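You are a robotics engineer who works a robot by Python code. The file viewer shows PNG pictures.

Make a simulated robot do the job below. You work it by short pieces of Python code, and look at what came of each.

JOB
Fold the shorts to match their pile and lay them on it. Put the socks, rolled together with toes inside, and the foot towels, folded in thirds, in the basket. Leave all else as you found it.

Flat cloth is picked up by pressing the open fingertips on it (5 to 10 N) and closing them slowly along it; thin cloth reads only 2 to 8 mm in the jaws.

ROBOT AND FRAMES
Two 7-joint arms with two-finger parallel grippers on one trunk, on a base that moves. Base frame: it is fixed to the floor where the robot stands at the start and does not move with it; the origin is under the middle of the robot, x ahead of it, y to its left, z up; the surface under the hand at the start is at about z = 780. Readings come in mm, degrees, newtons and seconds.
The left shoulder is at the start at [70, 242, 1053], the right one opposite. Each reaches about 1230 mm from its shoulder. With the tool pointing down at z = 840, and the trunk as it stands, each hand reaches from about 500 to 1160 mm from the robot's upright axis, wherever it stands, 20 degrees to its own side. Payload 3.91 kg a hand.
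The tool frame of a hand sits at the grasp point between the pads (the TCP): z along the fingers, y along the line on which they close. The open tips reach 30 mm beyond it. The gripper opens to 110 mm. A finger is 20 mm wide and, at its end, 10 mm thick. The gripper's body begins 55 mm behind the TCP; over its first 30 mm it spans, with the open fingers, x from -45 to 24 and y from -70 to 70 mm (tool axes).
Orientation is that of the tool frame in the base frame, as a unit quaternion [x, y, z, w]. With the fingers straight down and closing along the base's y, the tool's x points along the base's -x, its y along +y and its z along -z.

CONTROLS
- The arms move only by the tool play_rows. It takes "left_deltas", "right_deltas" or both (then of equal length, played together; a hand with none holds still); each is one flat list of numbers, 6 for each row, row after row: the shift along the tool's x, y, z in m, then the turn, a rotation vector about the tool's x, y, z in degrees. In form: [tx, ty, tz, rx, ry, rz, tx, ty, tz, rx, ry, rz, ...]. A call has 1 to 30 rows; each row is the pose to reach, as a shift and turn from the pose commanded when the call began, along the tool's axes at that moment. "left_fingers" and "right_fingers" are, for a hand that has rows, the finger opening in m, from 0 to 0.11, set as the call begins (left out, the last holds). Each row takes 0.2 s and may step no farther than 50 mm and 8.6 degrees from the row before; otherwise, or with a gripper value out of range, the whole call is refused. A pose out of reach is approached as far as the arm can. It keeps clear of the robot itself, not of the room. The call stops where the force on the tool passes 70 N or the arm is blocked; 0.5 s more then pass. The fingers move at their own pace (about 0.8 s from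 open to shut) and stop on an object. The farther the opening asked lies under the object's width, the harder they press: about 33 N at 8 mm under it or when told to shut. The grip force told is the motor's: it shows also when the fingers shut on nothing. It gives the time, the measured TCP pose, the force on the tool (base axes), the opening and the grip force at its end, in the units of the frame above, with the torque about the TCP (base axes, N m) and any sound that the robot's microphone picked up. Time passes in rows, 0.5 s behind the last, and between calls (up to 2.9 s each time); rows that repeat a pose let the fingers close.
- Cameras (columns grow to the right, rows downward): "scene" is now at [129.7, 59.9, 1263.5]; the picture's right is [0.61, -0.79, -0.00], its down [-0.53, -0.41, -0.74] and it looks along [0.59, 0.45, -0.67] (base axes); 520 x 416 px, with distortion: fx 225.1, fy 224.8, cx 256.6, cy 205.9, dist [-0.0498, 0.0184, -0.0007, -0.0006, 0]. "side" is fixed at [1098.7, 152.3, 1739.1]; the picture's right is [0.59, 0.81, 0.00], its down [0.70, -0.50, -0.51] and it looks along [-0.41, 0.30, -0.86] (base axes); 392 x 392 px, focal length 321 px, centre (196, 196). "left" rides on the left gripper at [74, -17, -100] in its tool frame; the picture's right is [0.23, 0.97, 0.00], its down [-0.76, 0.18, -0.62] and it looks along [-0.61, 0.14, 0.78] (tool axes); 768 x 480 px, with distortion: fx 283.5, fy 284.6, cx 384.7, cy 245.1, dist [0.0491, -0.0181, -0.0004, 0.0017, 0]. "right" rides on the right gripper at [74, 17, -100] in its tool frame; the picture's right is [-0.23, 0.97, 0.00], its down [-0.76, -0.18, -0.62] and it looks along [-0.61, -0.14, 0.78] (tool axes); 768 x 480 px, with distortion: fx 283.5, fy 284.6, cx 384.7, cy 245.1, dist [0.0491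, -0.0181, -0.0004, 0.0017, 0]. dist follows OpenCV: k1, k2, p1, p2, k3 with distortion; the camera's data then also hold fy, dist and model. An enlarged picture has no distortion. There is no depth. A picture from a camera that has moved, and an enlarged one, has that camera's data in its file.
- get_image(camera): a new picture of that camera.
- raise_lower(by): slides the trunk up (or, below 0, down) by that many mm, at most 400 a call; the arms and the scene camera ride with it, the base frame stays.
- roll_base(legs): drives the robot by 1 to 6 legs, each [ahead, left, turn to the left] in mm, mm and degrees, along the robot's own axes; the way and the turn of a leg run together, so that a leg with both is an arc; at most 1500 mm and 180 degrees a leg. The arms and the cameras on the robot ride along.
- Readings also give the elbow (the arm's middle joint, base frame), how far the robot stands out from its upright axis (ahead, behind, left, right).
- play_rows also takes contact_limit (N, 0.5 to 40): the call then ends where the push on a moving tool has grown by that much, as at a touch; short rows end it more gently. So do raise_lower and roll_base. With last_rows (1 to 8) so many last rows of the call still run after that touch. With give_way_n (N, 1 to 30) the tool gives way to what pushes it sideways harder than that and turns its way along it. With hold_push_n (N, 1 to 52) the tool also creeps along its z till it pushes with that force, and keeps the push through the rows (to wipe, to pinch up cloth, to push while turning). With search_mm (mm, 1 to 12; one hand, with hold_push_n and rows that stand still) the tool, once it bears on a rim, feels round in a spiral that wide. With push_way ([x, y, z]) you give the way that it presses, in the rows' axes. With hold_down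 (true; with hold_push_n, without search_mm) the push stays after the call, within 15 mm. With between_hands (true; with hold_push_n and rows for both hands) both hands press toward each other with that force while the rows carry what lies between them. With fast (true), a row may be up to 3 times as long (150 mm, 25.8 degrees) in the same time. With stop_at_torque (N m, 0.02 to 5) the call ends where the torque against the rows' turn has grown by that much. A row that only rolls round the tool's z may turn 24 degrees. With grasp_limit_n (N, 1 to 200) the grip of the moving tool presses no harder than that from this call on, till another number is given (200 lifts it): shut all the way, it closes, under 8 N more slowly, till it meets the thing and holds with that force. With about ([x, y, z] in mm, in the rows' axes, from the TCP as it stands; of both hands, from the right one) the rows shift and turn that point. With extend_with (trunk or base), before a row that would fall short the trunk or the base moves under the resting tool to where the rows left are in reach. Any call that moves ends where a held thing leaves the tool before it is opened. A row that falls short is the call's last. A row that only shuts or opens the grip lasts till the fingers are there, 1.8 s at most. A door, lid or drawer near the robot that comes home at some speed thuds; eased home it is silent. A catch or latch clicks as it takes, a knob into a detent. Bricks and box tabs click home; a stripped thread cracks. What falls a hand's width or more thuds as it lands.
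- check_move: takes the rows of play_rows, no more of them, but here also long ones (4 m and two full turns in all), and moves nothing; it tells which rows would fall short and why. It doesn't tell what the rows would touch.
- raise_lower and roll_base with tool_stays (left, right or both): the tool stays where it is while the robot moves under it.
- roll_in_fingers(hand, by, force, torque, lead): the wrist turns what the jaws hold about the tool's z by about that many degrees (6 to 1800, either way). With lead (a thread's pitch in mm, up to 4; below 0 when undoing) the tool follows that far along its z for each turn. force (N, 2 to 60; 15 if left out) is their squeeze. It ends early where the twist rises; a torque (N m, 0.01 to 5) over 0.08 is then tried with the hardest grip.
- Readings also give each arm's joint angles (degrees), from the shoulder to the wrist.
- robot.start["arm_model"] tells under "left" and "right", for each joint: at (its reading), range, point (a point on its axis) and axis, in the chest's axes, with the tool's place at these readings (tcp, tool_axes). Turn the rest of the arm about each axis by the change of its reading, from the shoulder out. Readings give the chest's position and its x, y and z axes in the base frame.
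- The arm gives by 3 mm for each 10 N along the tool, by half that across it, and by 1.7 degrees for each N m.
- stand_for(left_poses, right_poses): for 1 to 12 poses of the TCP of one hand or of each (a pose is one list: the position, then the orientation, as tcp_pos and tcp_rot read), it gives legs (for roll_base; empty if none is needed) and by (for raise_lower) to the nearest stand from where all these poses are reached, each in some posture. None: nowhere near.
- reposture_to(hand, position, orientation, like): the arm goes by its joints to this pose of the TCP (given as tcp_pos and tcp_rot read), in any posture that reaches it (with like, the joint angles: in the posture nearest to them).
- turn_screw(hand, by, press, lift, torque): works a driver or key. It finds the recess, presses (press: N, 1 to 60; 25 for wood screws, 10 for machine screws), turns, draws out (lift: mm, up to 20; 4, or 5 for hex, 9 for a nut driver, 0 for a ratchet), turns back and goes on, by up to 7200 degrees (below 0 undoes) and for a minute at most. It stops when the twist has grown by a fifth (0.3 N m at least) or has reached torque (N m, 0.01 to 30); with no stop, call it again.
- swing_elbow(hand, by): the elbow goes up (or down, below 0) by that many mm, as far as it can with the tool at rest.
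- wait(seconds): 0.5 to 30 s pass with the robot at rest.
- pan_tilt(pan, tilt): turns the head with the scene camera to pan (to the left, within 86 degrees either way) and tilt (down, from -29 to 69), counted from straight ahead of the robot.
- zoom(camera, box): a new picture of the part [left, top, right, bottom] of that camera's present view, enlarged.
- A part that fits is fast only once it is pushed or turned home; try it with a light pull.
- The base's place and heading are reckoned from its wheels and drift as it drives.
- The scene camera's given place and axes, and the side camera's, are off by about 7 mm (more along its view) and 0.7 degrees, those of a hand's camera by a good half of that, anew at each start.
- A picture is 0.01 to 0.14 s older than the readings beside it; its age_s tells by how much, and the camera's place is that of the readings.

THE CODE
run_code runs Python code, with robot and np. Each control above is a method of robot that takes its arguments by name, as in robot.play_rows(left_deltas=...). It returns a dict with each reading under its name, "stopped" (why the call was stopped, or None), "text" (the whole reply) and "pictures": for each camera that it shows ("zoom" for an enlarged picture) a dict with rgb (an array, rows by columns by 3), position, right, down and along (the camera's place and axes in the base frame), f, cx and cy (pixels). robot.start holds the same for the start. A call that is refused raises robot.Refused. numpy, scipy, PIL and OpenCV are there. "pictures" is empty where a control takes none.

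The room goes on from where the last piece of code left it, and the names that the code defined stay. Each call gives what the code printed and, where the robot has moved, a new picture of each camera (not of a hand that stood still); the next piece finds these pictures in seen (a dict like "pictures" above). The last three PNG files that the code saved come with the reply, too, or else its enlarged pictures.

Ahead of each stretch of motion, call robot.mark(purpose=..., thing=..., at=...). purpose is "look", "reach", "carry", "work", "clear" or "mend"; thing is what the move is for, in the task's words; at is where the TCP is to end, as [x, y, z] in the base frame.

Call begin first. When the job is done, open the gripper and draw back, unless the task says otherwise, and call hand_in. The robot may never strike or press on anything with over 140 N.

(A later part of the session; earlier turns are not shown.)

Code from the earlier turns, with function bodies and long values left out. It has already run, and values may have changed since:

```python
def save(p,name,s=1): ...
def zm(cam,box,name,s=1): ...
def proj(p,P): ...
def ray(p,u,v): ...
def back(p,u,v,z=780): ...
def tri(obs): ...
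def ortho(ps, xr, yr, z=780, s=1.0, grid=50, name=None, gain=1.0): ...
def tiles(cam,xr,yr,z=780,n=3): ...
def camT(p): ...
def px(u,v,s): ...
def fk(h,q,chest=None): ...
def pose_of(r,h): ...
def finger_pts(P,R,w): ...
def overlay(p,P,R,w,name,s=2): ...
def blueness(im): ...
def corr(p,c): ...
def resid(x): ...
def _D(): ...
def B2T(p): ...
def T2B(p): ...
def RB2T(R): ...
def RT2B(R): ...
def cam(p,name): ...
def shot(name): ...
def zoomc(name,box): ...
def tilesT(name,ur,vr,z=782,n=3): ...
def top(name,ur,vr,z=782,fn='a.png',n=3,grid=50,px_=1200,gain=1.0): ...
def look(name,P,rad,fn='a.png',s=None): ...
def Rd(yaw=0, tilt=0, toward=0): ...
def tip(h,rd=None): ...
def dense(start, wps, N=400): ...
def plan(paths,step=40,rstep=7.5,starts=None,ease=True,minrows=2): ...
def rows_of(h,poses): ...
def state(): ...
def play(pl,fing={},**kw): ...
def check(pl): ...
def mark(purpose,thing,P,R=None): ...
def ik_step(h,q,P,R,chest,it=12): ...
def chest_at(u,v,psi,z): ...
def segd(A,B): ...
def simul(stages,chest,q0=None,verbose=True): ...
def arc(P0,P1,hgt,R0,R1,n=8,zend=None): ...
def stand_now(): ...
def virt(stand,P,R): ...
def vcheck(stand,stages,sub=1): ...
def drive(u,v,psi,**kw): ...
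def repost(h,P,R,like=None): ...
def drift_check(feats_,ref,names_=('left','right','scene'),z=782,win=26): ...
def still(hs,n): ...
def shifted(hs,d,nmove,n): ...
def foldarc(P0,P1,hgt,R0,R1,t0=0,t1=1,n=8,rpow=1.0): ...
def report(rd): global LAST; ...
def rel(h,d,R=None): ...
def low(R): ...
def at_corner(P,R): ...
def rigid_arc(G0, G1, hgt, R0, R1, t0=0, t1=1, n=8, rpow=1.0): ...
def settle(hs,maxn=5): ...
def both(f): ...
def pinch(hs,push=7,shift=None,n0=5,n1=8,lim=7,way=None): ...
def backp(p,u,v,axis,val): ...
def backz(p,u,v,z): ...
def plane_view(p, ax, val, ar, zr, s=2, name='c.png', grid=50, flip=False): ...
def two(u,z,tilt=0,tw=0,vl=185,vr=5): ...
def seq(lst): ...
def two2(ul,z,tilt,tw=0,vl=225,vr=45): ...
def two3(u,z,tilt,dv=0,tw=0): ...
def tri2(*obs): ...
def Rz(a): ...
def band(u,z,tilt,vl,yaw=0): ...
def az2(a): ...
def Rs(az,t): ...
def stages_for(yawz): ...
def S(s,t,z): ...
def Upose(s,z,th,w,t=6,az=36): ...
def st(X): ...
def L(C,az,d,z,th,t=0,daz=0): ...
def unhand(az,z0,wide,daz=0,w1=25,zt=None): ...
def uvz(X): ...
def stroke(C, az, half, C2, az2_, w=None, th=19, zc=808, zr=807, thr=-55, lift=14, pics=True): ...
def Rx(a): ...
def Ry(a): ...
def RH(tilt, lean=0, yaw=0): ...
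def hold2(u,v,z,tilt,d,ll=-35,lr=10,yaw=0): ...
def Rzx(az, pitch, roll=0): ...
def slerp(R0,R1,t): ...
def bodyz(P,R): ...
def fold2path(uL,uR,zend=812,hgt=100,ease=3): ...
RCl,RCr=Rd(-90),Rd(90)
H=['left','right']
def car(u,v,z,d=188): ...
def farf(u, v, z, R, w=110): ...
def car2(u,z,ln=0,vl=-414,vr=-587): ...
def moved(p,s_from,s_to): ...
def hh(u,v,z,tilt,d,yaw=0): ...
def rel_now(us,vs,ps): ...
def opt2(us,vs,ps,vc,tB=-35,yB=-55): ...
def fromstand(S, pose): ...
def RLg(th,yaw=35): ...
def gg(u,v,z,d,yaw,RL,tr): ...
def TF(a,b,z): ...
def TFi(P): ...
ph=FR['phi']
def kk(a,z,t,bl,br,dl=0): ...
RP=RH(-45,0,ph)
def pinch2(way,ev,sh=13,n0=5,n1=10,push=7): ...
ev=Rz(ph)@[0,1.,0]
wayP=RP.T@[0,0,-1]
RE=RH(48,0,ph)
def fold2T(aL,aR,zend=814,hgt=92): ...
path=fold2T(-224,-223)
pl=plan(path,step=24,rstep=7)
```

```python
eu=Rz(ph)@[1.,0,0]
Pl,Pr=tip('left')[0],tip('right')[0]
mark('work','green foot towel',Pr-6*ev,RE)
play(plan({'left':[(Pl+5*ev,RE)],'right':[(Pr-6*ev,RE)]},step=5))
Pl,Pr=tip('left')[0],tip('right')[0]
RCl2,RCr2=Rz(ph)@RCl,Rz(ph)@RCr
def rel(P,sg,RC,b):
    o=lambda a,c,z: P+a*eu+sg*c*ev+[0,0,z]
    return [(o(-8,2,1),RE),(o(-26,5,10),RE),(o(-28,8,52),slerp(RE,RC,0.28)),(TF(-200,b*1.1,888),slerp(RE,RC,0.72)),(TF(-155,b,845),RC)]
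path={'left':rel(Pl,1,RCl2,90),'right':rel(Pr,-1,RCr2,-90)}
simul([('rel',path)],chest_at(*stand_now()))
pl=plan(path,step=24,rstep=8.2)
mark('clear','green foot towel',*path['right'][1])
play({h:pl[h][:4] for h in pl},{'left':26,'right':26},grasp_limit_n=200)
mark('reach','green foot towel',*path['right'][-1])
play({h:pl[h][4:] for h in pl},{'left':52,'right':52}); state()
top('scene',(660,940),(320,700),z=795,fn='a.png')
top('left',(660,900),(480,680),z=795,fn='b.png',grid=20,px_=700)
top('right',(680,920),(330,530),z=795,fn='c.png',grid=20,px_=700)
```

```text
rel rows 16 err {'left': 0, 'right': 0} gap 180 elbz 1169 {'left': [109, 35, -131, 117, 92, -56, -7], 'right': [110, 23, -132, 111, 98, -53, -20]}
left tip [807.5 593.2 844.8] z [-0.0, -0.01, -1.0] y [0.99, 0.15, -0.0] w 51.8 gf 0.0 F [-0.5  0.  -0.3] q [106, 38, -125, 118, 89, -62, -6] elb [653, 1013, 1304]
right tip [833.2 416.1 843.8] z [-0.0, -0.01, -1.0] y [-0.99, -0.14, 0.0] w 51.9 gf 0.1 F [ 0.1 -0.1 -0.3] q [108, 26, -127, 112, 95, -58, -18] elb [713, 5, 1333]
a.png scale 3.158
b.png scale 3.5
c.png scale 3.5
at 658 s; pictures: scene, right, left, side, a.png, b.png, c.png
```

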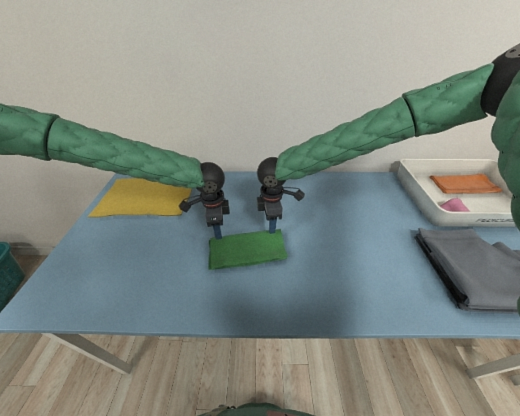

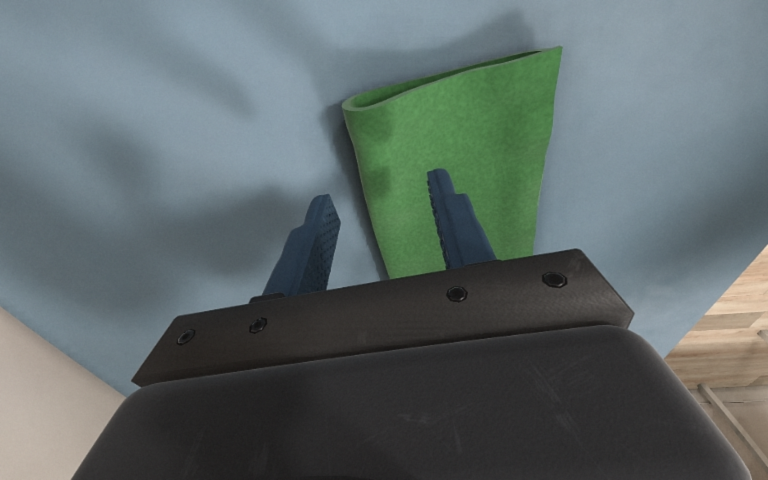

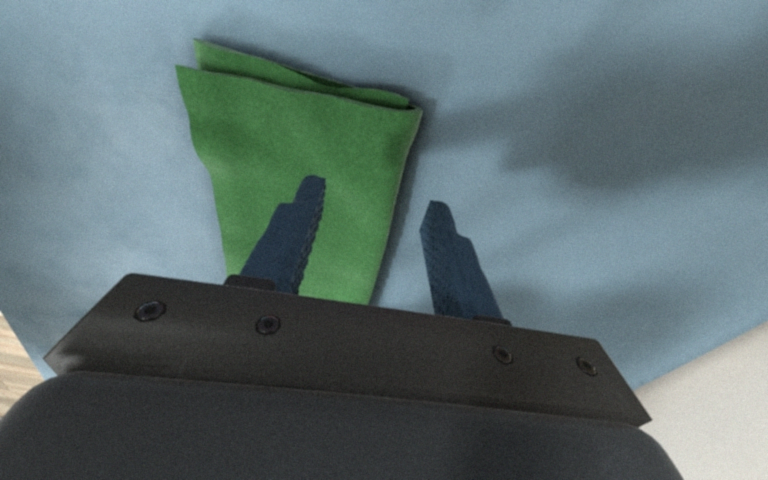

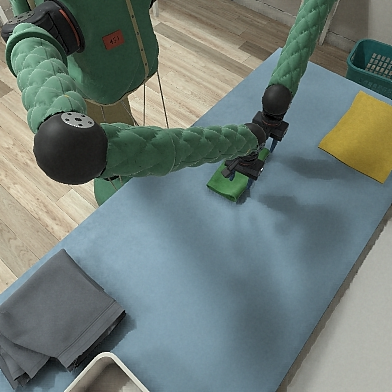

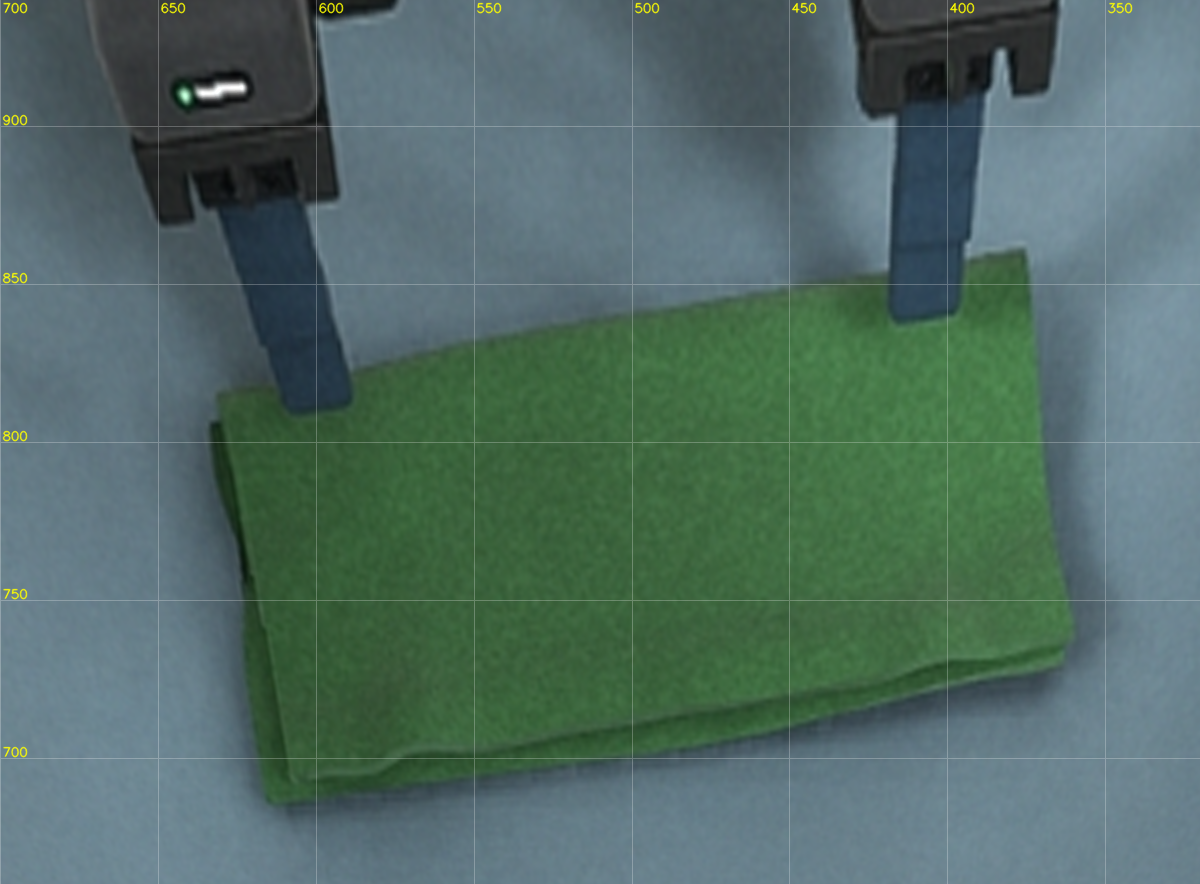

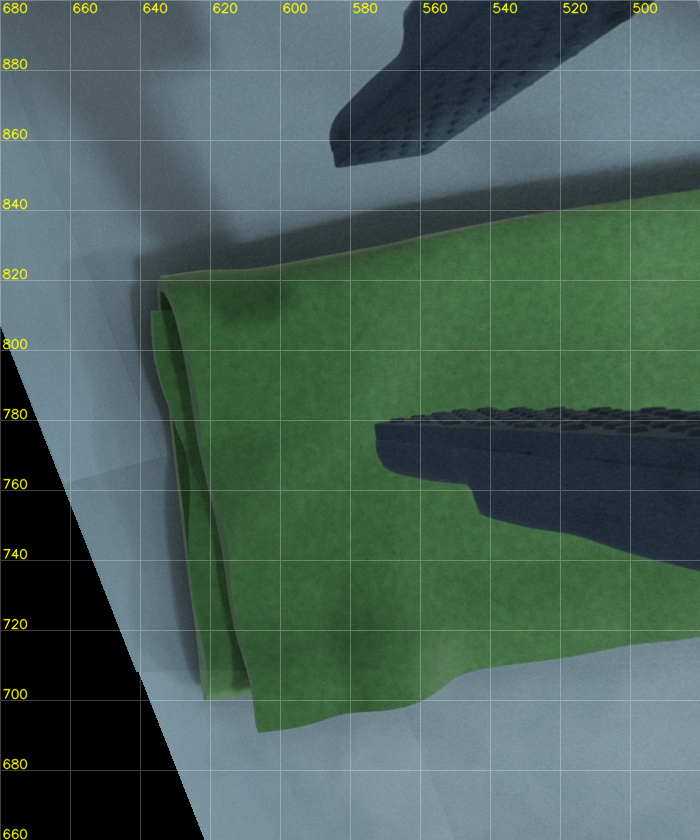

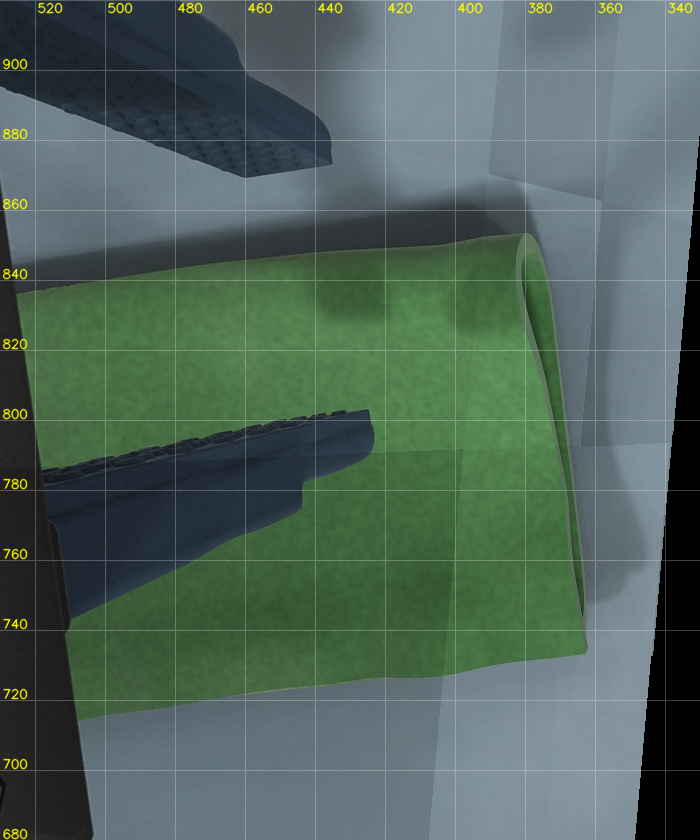

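```python
path={'left':[(TF(-161,86,820),RCl2),(TF(-162,86,794),RCl2)],'right':[(TF(-161,-91,820),RCr2),(TF(-162,-91,794),RCr2)]}
mark('reach','green foot towel',*path['right'][-1])
play(plan(path,step=18))
play(still(H,5),hold_push_n=7)
play(still(H,11),{'left':0,'right':0},hold_push_n=7,grasp_limit_n=7); state()
```

```text
left tip [800.6 588.  788.7] z [-0.0, 0.0, -1.0] y [0.99, 0.14, -0.0] w 18.3 gf 4.7 F [-2.2 -0.5  6.9] q [101, 37, -125, 117, 84, -61, -4] elb [666, 1002, 1265]
right tip [827.2 413.4 788.2] z [0.0, 0.0, -1.0] y [-0.99, -0.15, -0.0] w 16.3 gf 5.0 F [0.  0.6 6.9] q [101, 27, -125, 111, 88, -58, -16] elb [721, -4, 1277]
at 665 s; pictures: scene, right, left, side
```

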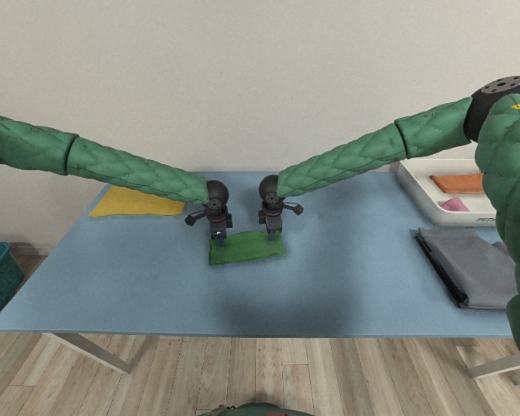

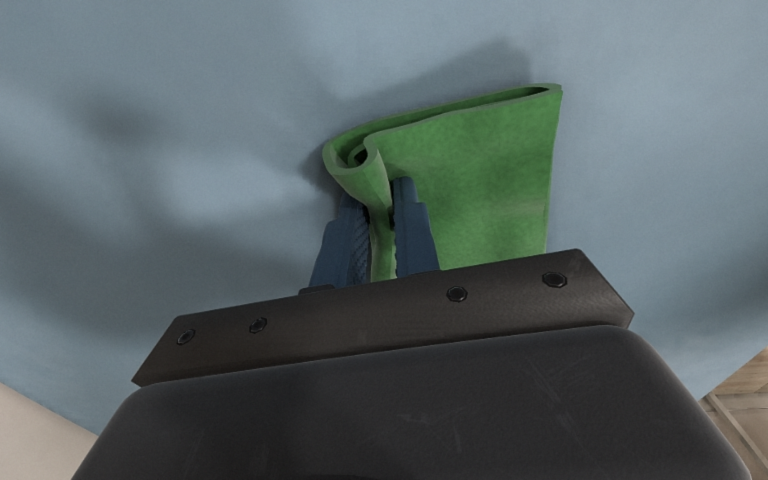

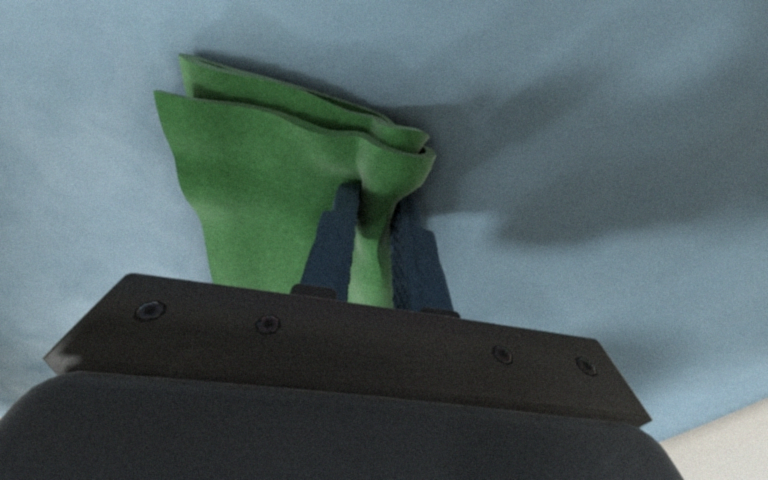

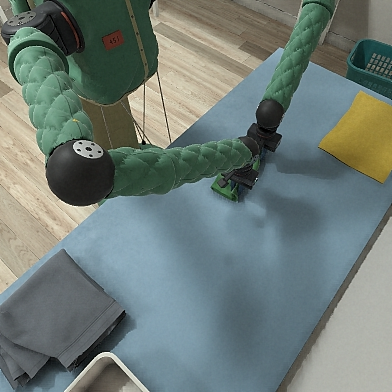

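```python
S2=(155,-200,0)
def car3(u,v,z,ln=0,d=176,yaw=0): 
    e=Rz(yaw)@[0,d/2,0]; C=np.array([u,v,z],float)
    return {'left':(C+e,Rz(yaw)@Ry(-ln)@RCl),'right':(C-e,Rz(yaw)@Ry(-ln)@RCr)}
end={h:fromstand(S2,car3(930,-505,995)[h]) for h in H}
C0=(tip('left')[0]+tip('right')[0])/2; Ce=(end['left'][0]+end['right'][0])/2
path=seq([car3(C0[0]-12,C0[1]-2,830,0,176,ph),car3(C0[0]-25,C0[1]-20,905,0,176,ph*0.8),car3((C0[0]+Ce[0])/2-20,(C0[1]+Ce[1])/2,975,0,176,3),end])
q=simul([('lift',path)],chest_at(*stand_now()))
simul([('lay',seq([car3(915,-505,885),car3(1015,-505,810,10)]))],chest_at(*S2,1203),q0=q)
play(still(H,2),{'left':0,'right':0},hold_push_n=5,grasp_limit_n=15)
mark('carry','green foot towel',np.array([1015,-593,810.]),RCr)
play(plan(path,step=30)); state()
a=look('left',tip('left')[0]-[0,0,35],90,'a.png',1.2); b=look('right',tip('right')[0]-[0,0,35],90,'b.png',1.2); c=look('scene',Ce-[0,0,40],170,'c.png',2)
```

```text
lift rows 14 err {'left': 0, 'right': 0} gap 176 elbz 1283 {'left': [111, 1, -117, 81, 117, -69, -20], 'right': [117, 55, -125, 101, 103, -75, -51]}
lay rows 8 err {'left': 0, 'right': 0} gap 176 elbz 1249 {'left': [96, -4, -123, 69, 99, -58, -19], 'right': [100, 49, -126, 90, 90, -55, -49]}
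left tip [937.6 245.8 991.4] z [0.01, 0.0, -1.0] y [1.0, 0.02, 0.01] w 11.2 gf 14.0 F [ 0.3  0.  -0.5] q [105, 4, -109, 83, 107, -75, -16] elb [748, 705, 1337]
right tip [938.   69.6 993.2] z [-0.0, -0.01, -1.0] y [-1.0, -0.01, 0.0] w 7.6 gf 22.2 F [ 0.   0.1 -0.6] q [115, 57, -122, 102, 100, -77, -49] elb [533, -220, 1324]
at 672 s; pictures: scene, right, left, side, a.png, b.png, c.png
```

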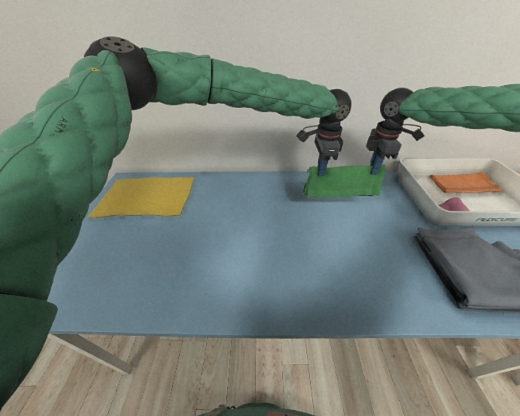

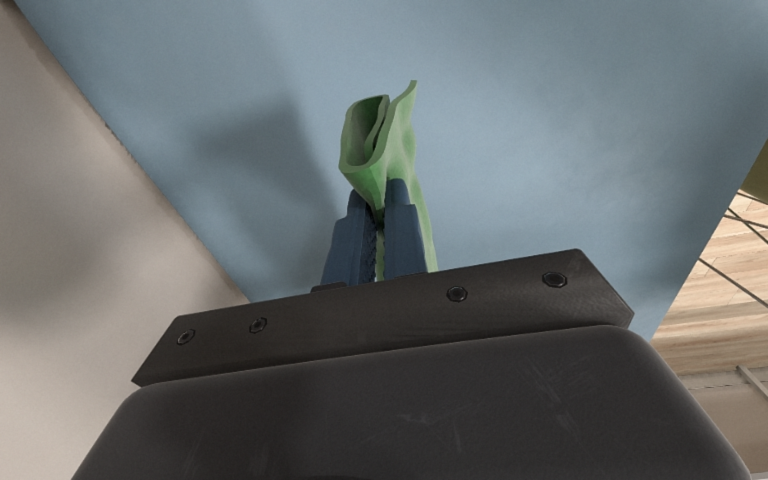

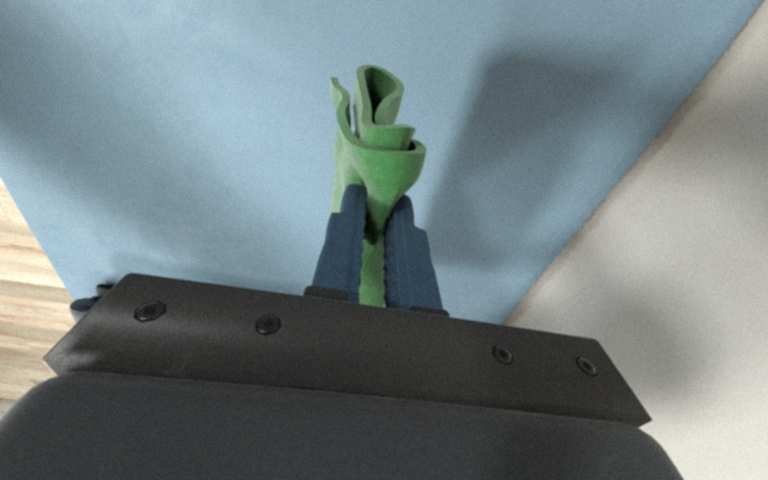

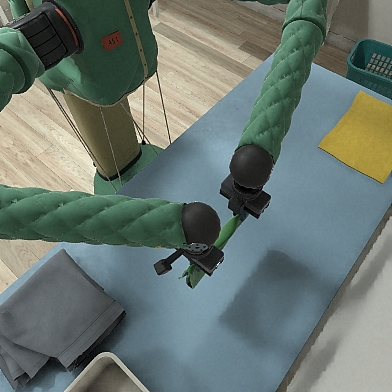

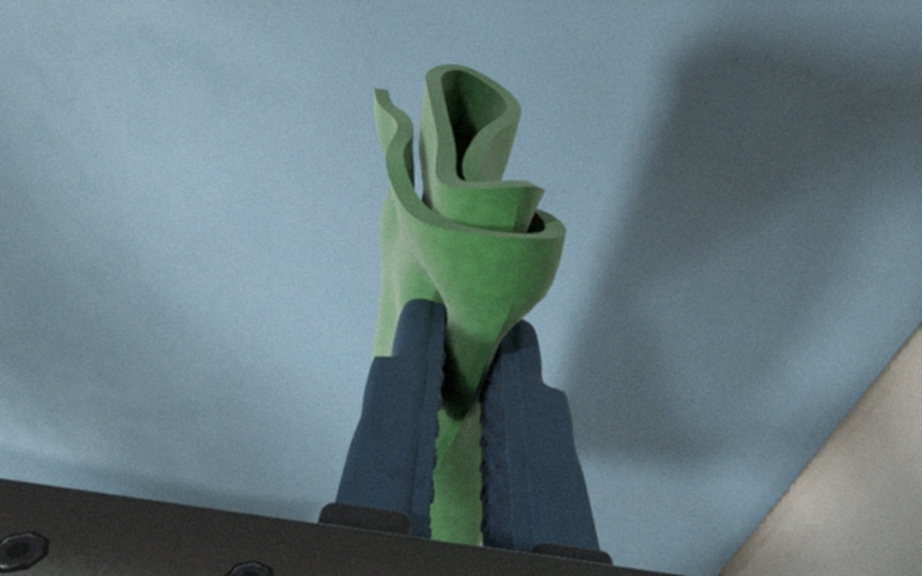

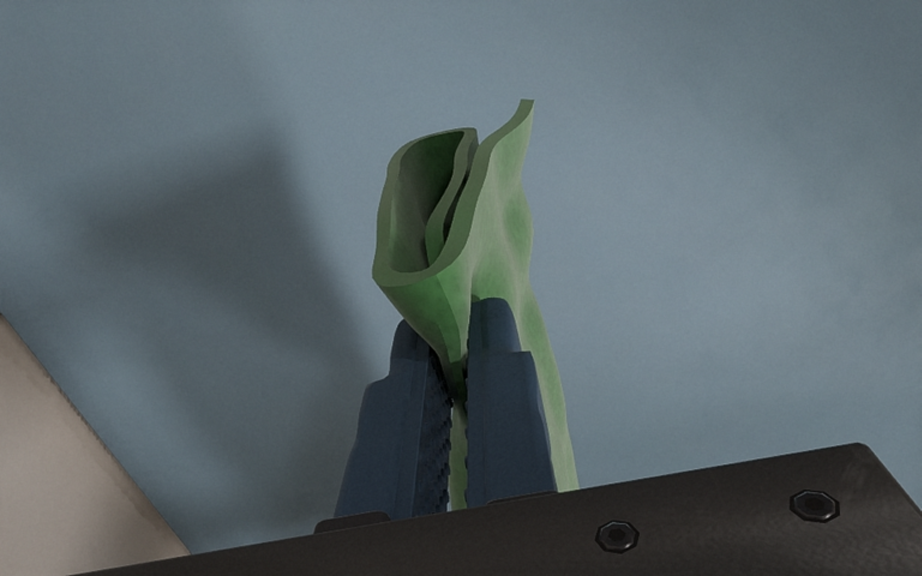

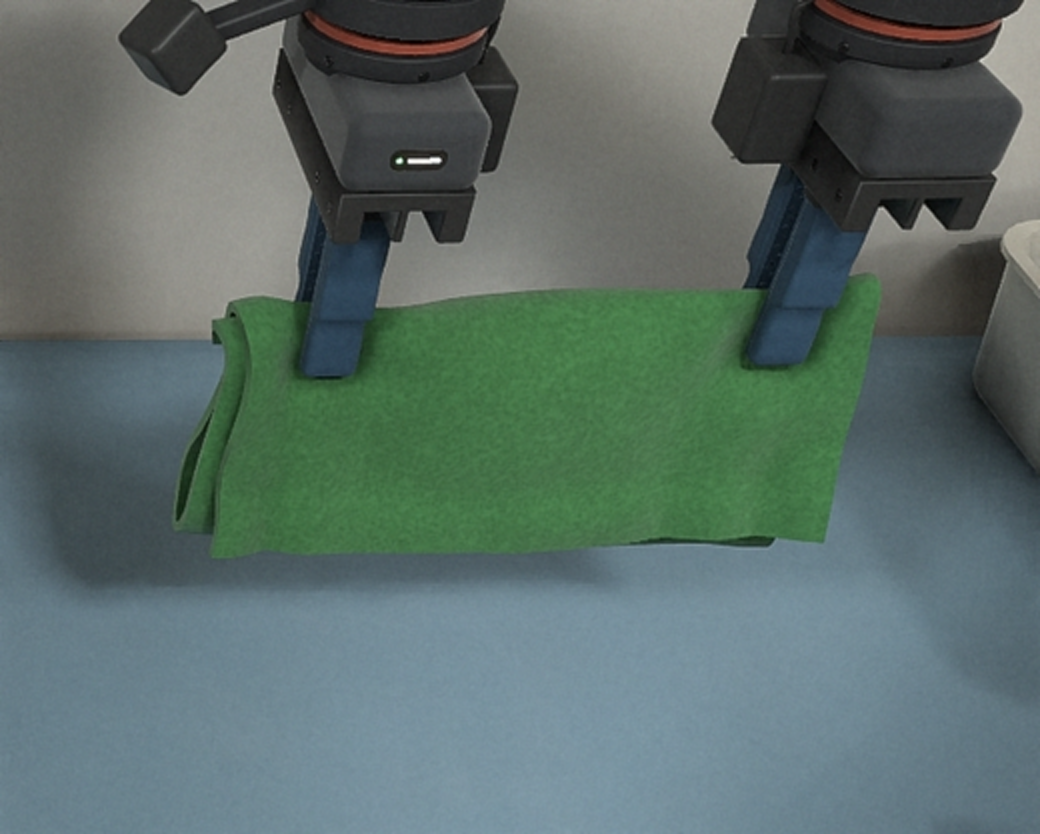

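```python
mark('carry','green foot towel',np.array([1015,-593,810.]),RCr)
drive(*S2); state()
top('scene',(820,1300),(-740,-160),z=866,fn='a.png')
top('right',(840,1140),(-720,-460),z=866,fn='b.png',grid=20,px_=800)
top('left',(840,1240),(-520,-220),z=790,fn='c.png',grid=20,px_=800)
```

```text
stand [ 151.7 -193.2   -0.2 1203.5]
left tip [ 928.4 -419.2  991.5] z [0.01, -0.0, -1.0] y [1.0, -0.0, 0.01] w 11.2 gf 14.2 F [-0.2  0.  -0.5] q [105, 4, -109, 83, 107, -75, -16] elb [748, 43, 1337]
right tip [ 924.8 -594.7  993.6] z [-0.0, -0.01, -1.0] y [-1.0, 0.01, 0.0] w 7.6 gf 22.5 F [ 0.   0.  -0.6] q [115, 57, -122, 102, 100, -77, -49] elb [515, -877, 1324]
a.png scale 2.069
b.png scale 3.077
c.png scale 2.5
at 677 s; pictures: scene, right, left, side, a.png, b.png, c.png
```

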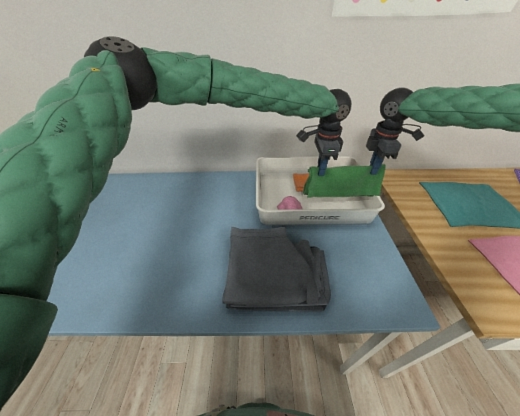

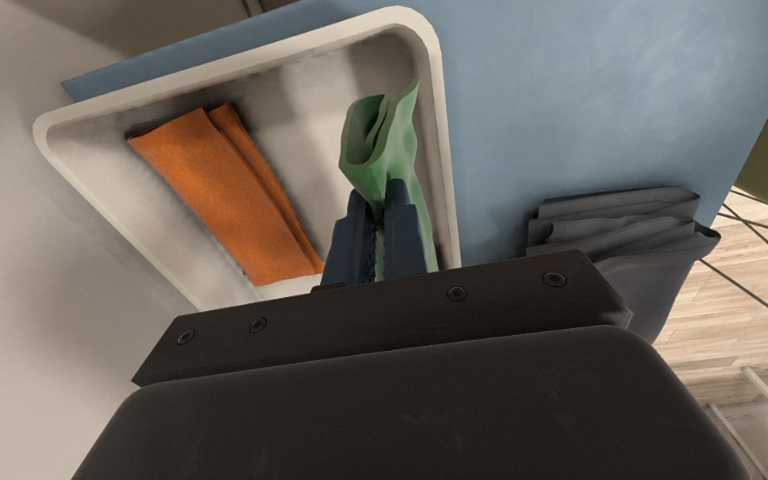

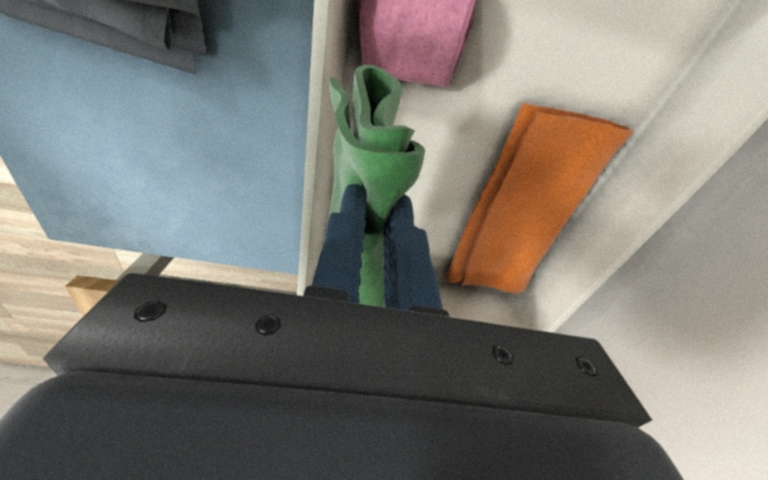

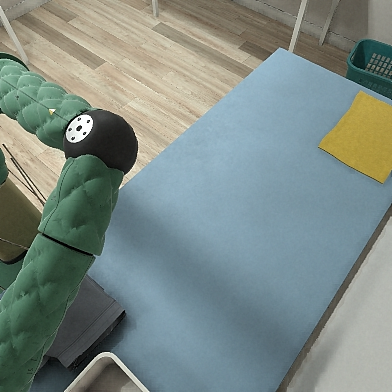

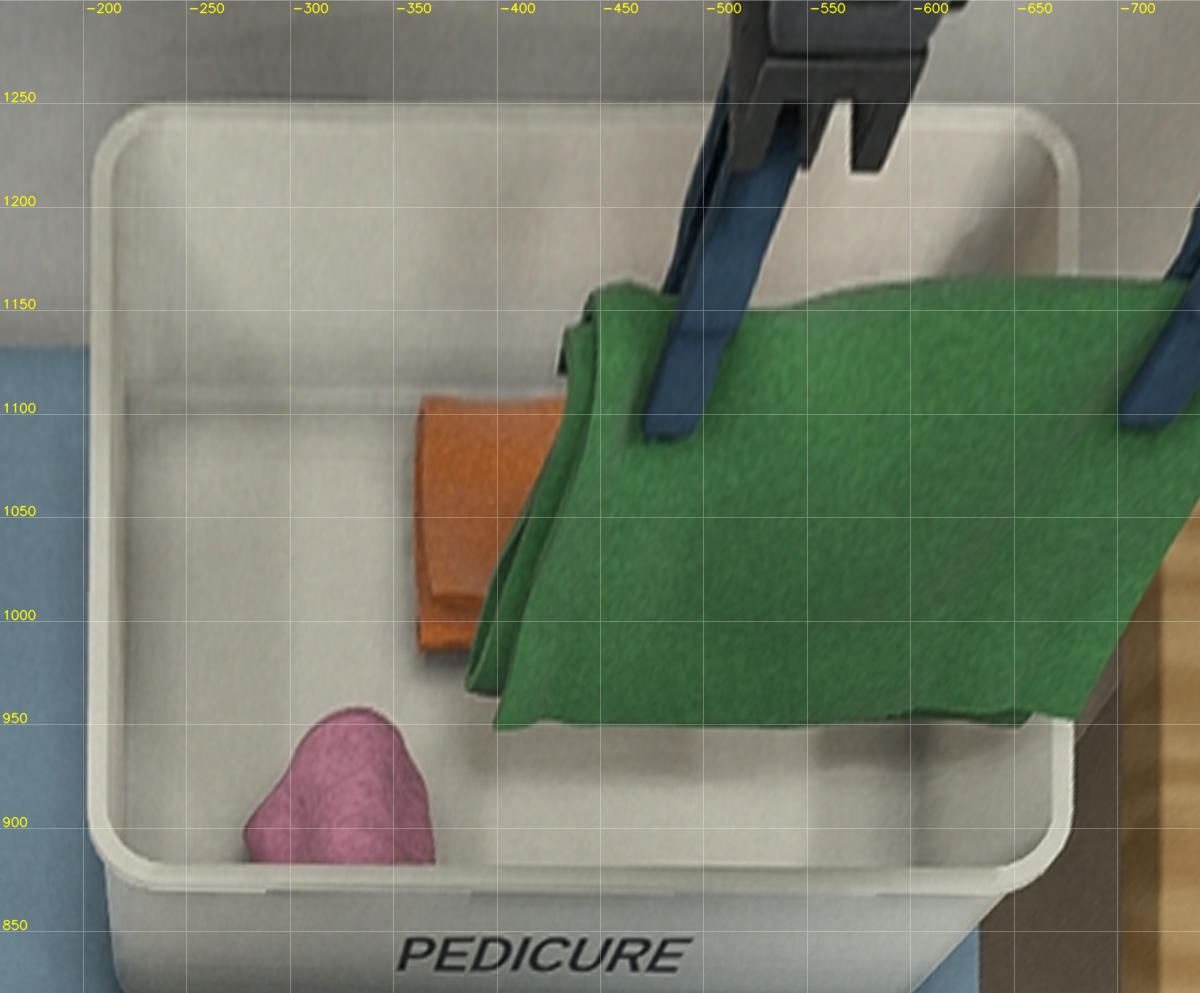

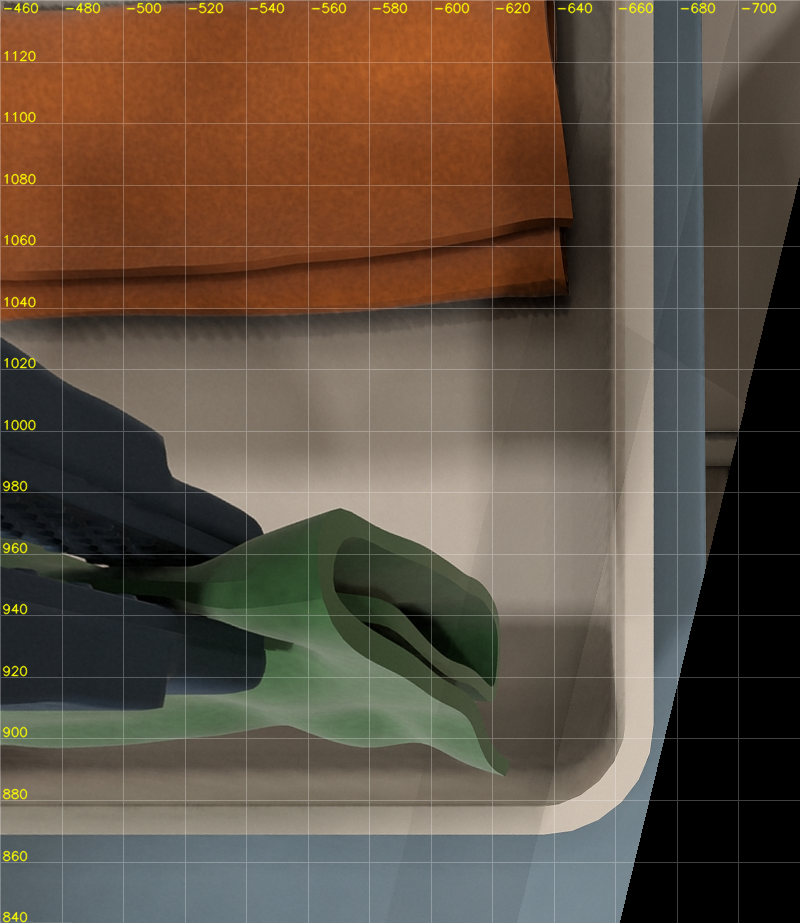

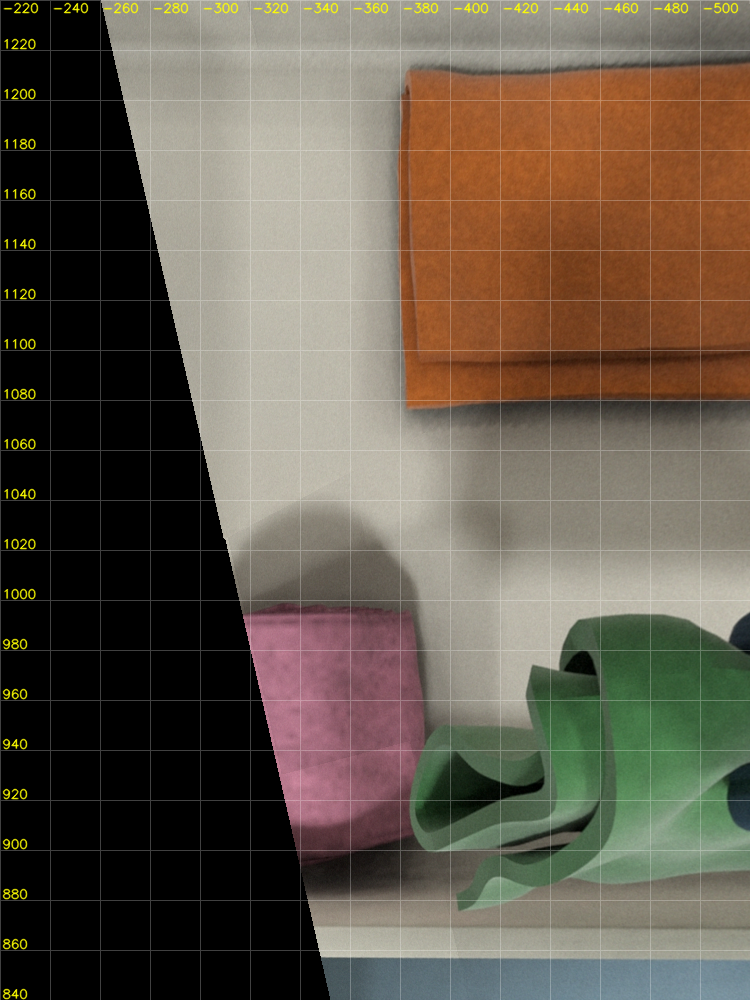

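```python
path=seq([car3(934,-512,945),car3(938,-513,900)])
mark('carry','green foot towel',np.array([1030,-601,810.]),RCr)
play(plan(path,step=20)); state()
a=look('left',tip('left')[0]-[0,0,75],90,'a.png',1.3); b=look('right',tip('right')[0]-[0,0,75],90,'b.png',1.3)
top('left',(860,1100),(-480,-280),z=795,fn='c.png',grid=20,px_=700)
```

```text
left tip [ 937.4 -425.2  900.4] z [0.01, 0.0, -1.0] y [1.0, -0.0, 0.01] w 11.2 gf 15.0 F [-0.2 -0.4 -0.4] q [100, 2, -112, 80, 103, -71, -16] elb [758, 26, 1283]
right tip [ 937.9 -601.5  900.2] z [0.0, 0.0, -1.0] y [-1.0, 0.0, -0.0] w 7.6 gf 22.7 F [-0.3 -0.1 -0.7] q [108, 55, -123, 100, 97, -70, -50] elb [537, -869, 1290]
c.png scale 3.5
at 679 s; pictures: scene, right, left, side, a.png, b.png, c.png
```

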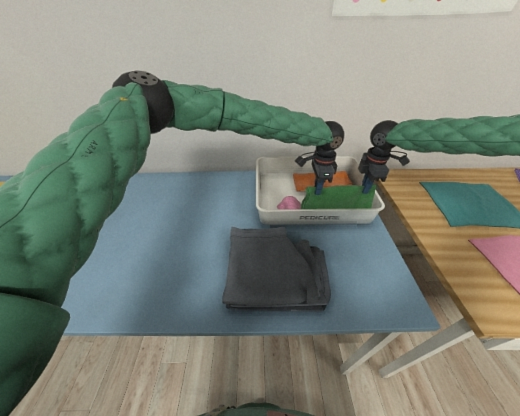

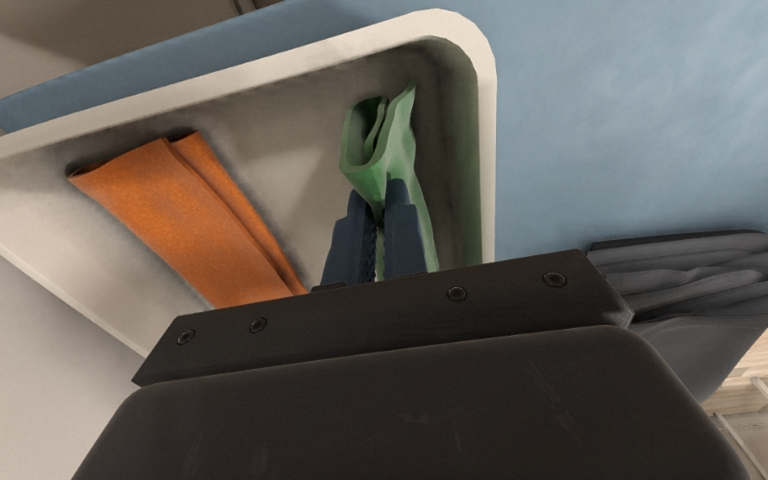

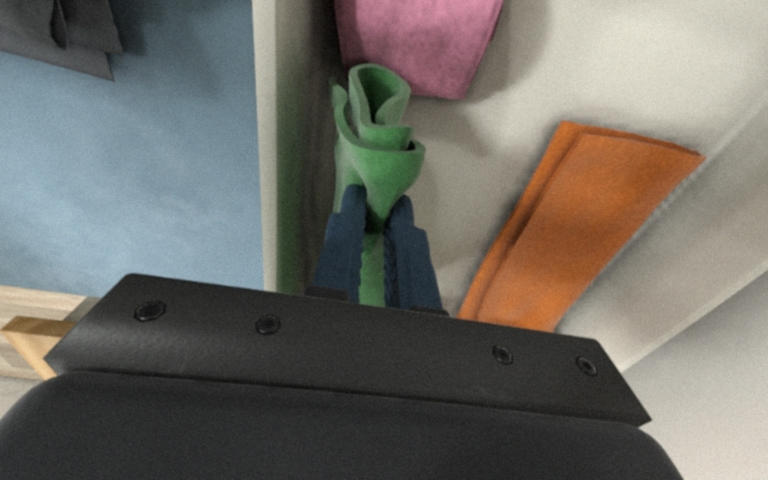

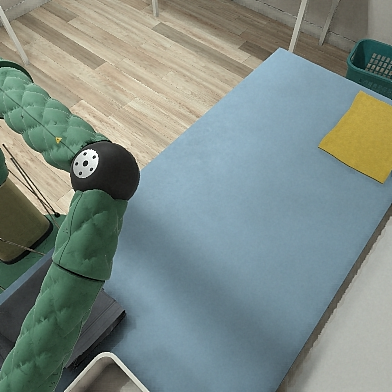

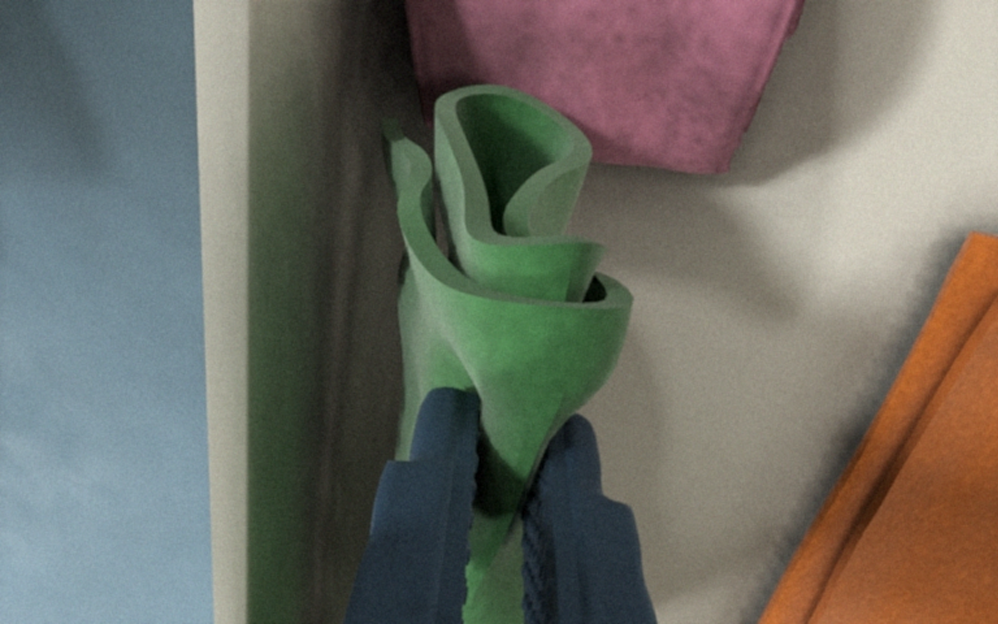

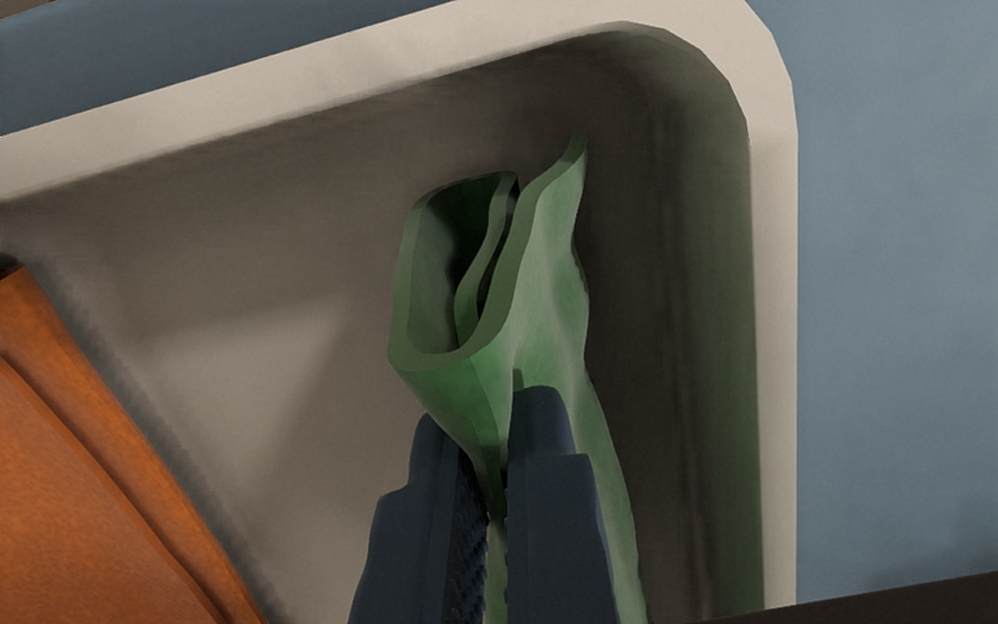

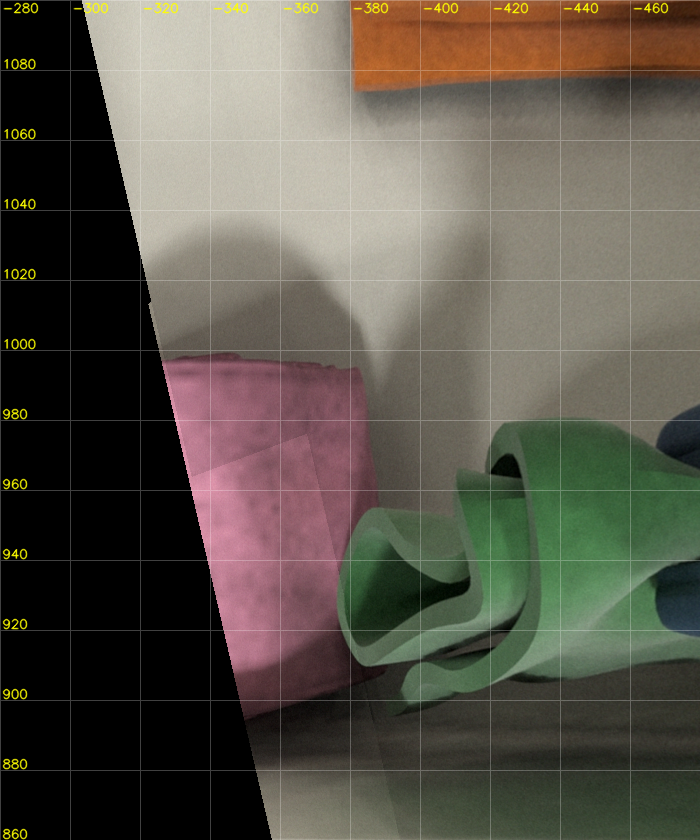

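```python
top('right',(860,1100),(-690,-540),z=795,fn='a.png',grid=10,px_=700,gain=1.8)
c=look('scene',[940,-513,830],190,'b.png',2.2)
```

```text
a.png scale 4.167
at 679 s; pictures: a.png, b.png
```

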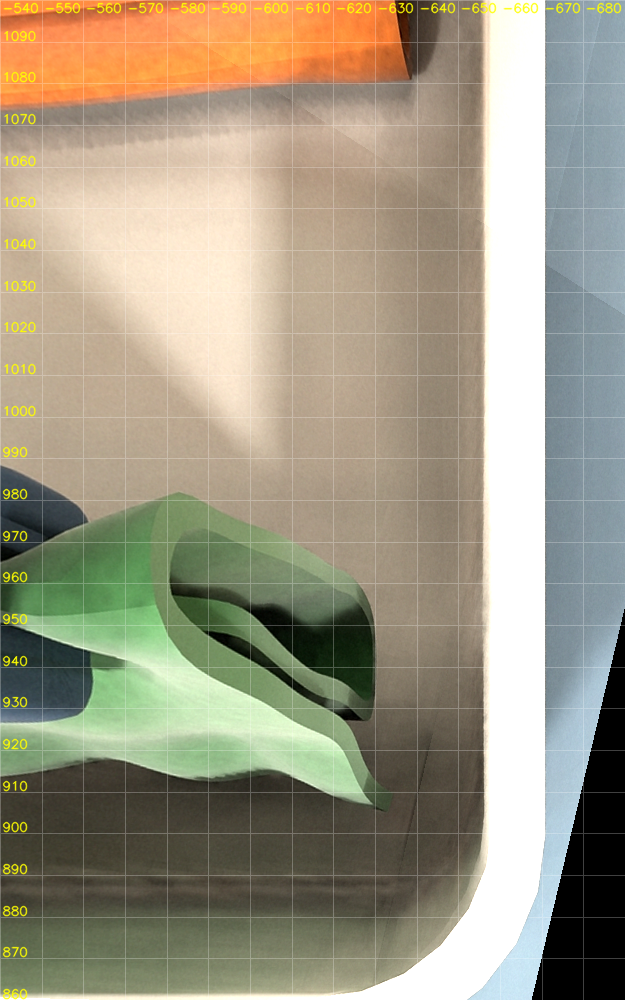

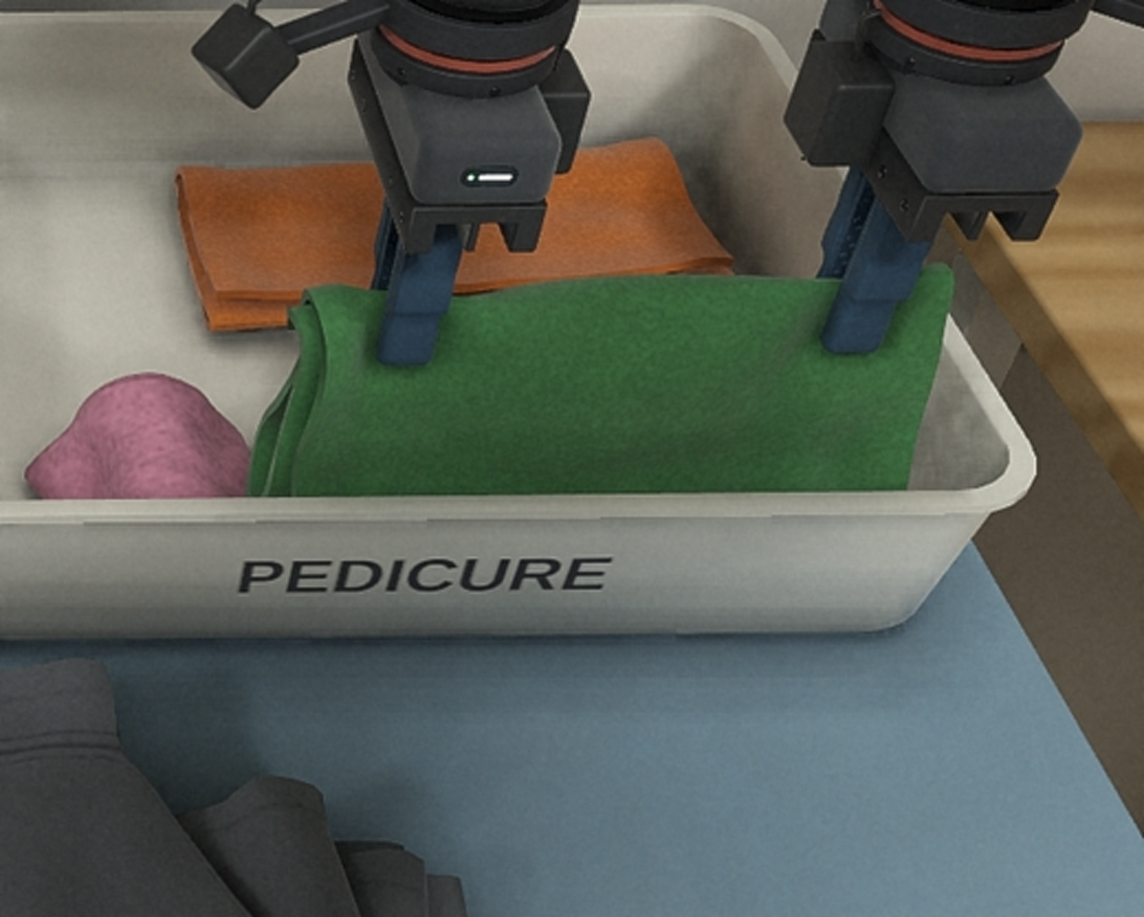

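```python
path=seq([car3(934,-526,902),car3(942,-526,884),car3(972,-525,862,2),car3(1003,-524,838,5),car3(1024,-523,820,8),car3(1033,-522,811,10)])
mark('carry','green foot towel',*path['right'][-1])
play(plan(path,step=13)); state()
top('left',(880,1120),(-520,-320),z=797,fn='a.png',grid=20,px_=800)
top('right',(880,1120),(-680,-480),z=797,fn='b.png',grid=20,px_=800,gain=1.4)
```

```text
left tip [1032.7 -433.5  810.8] z [0.17, 0.0, -0.99] y [0.99, 0.0, 0.17] w 10.9 gf 12.5 F [-0.  -0.5 -0.3] q [94, -3, -117, 66, 96, -63, -20] elb [760, -21, 1225]
right tip [1033.  -609.7  811. ] z [0.17, 0.0, -0.98] y [-0.98, 0.0, -0.17] w 7.5 gf 22.1 F [-0.3 -0.2 -0.3] q [100, 49, -124, 88, 90, -56, -52] elb [588, -833, 1248]
a.png scale 4.0
b.png scale 4.0
at 683 s; pictures: scene, right, left, side, a.png, b.png
```

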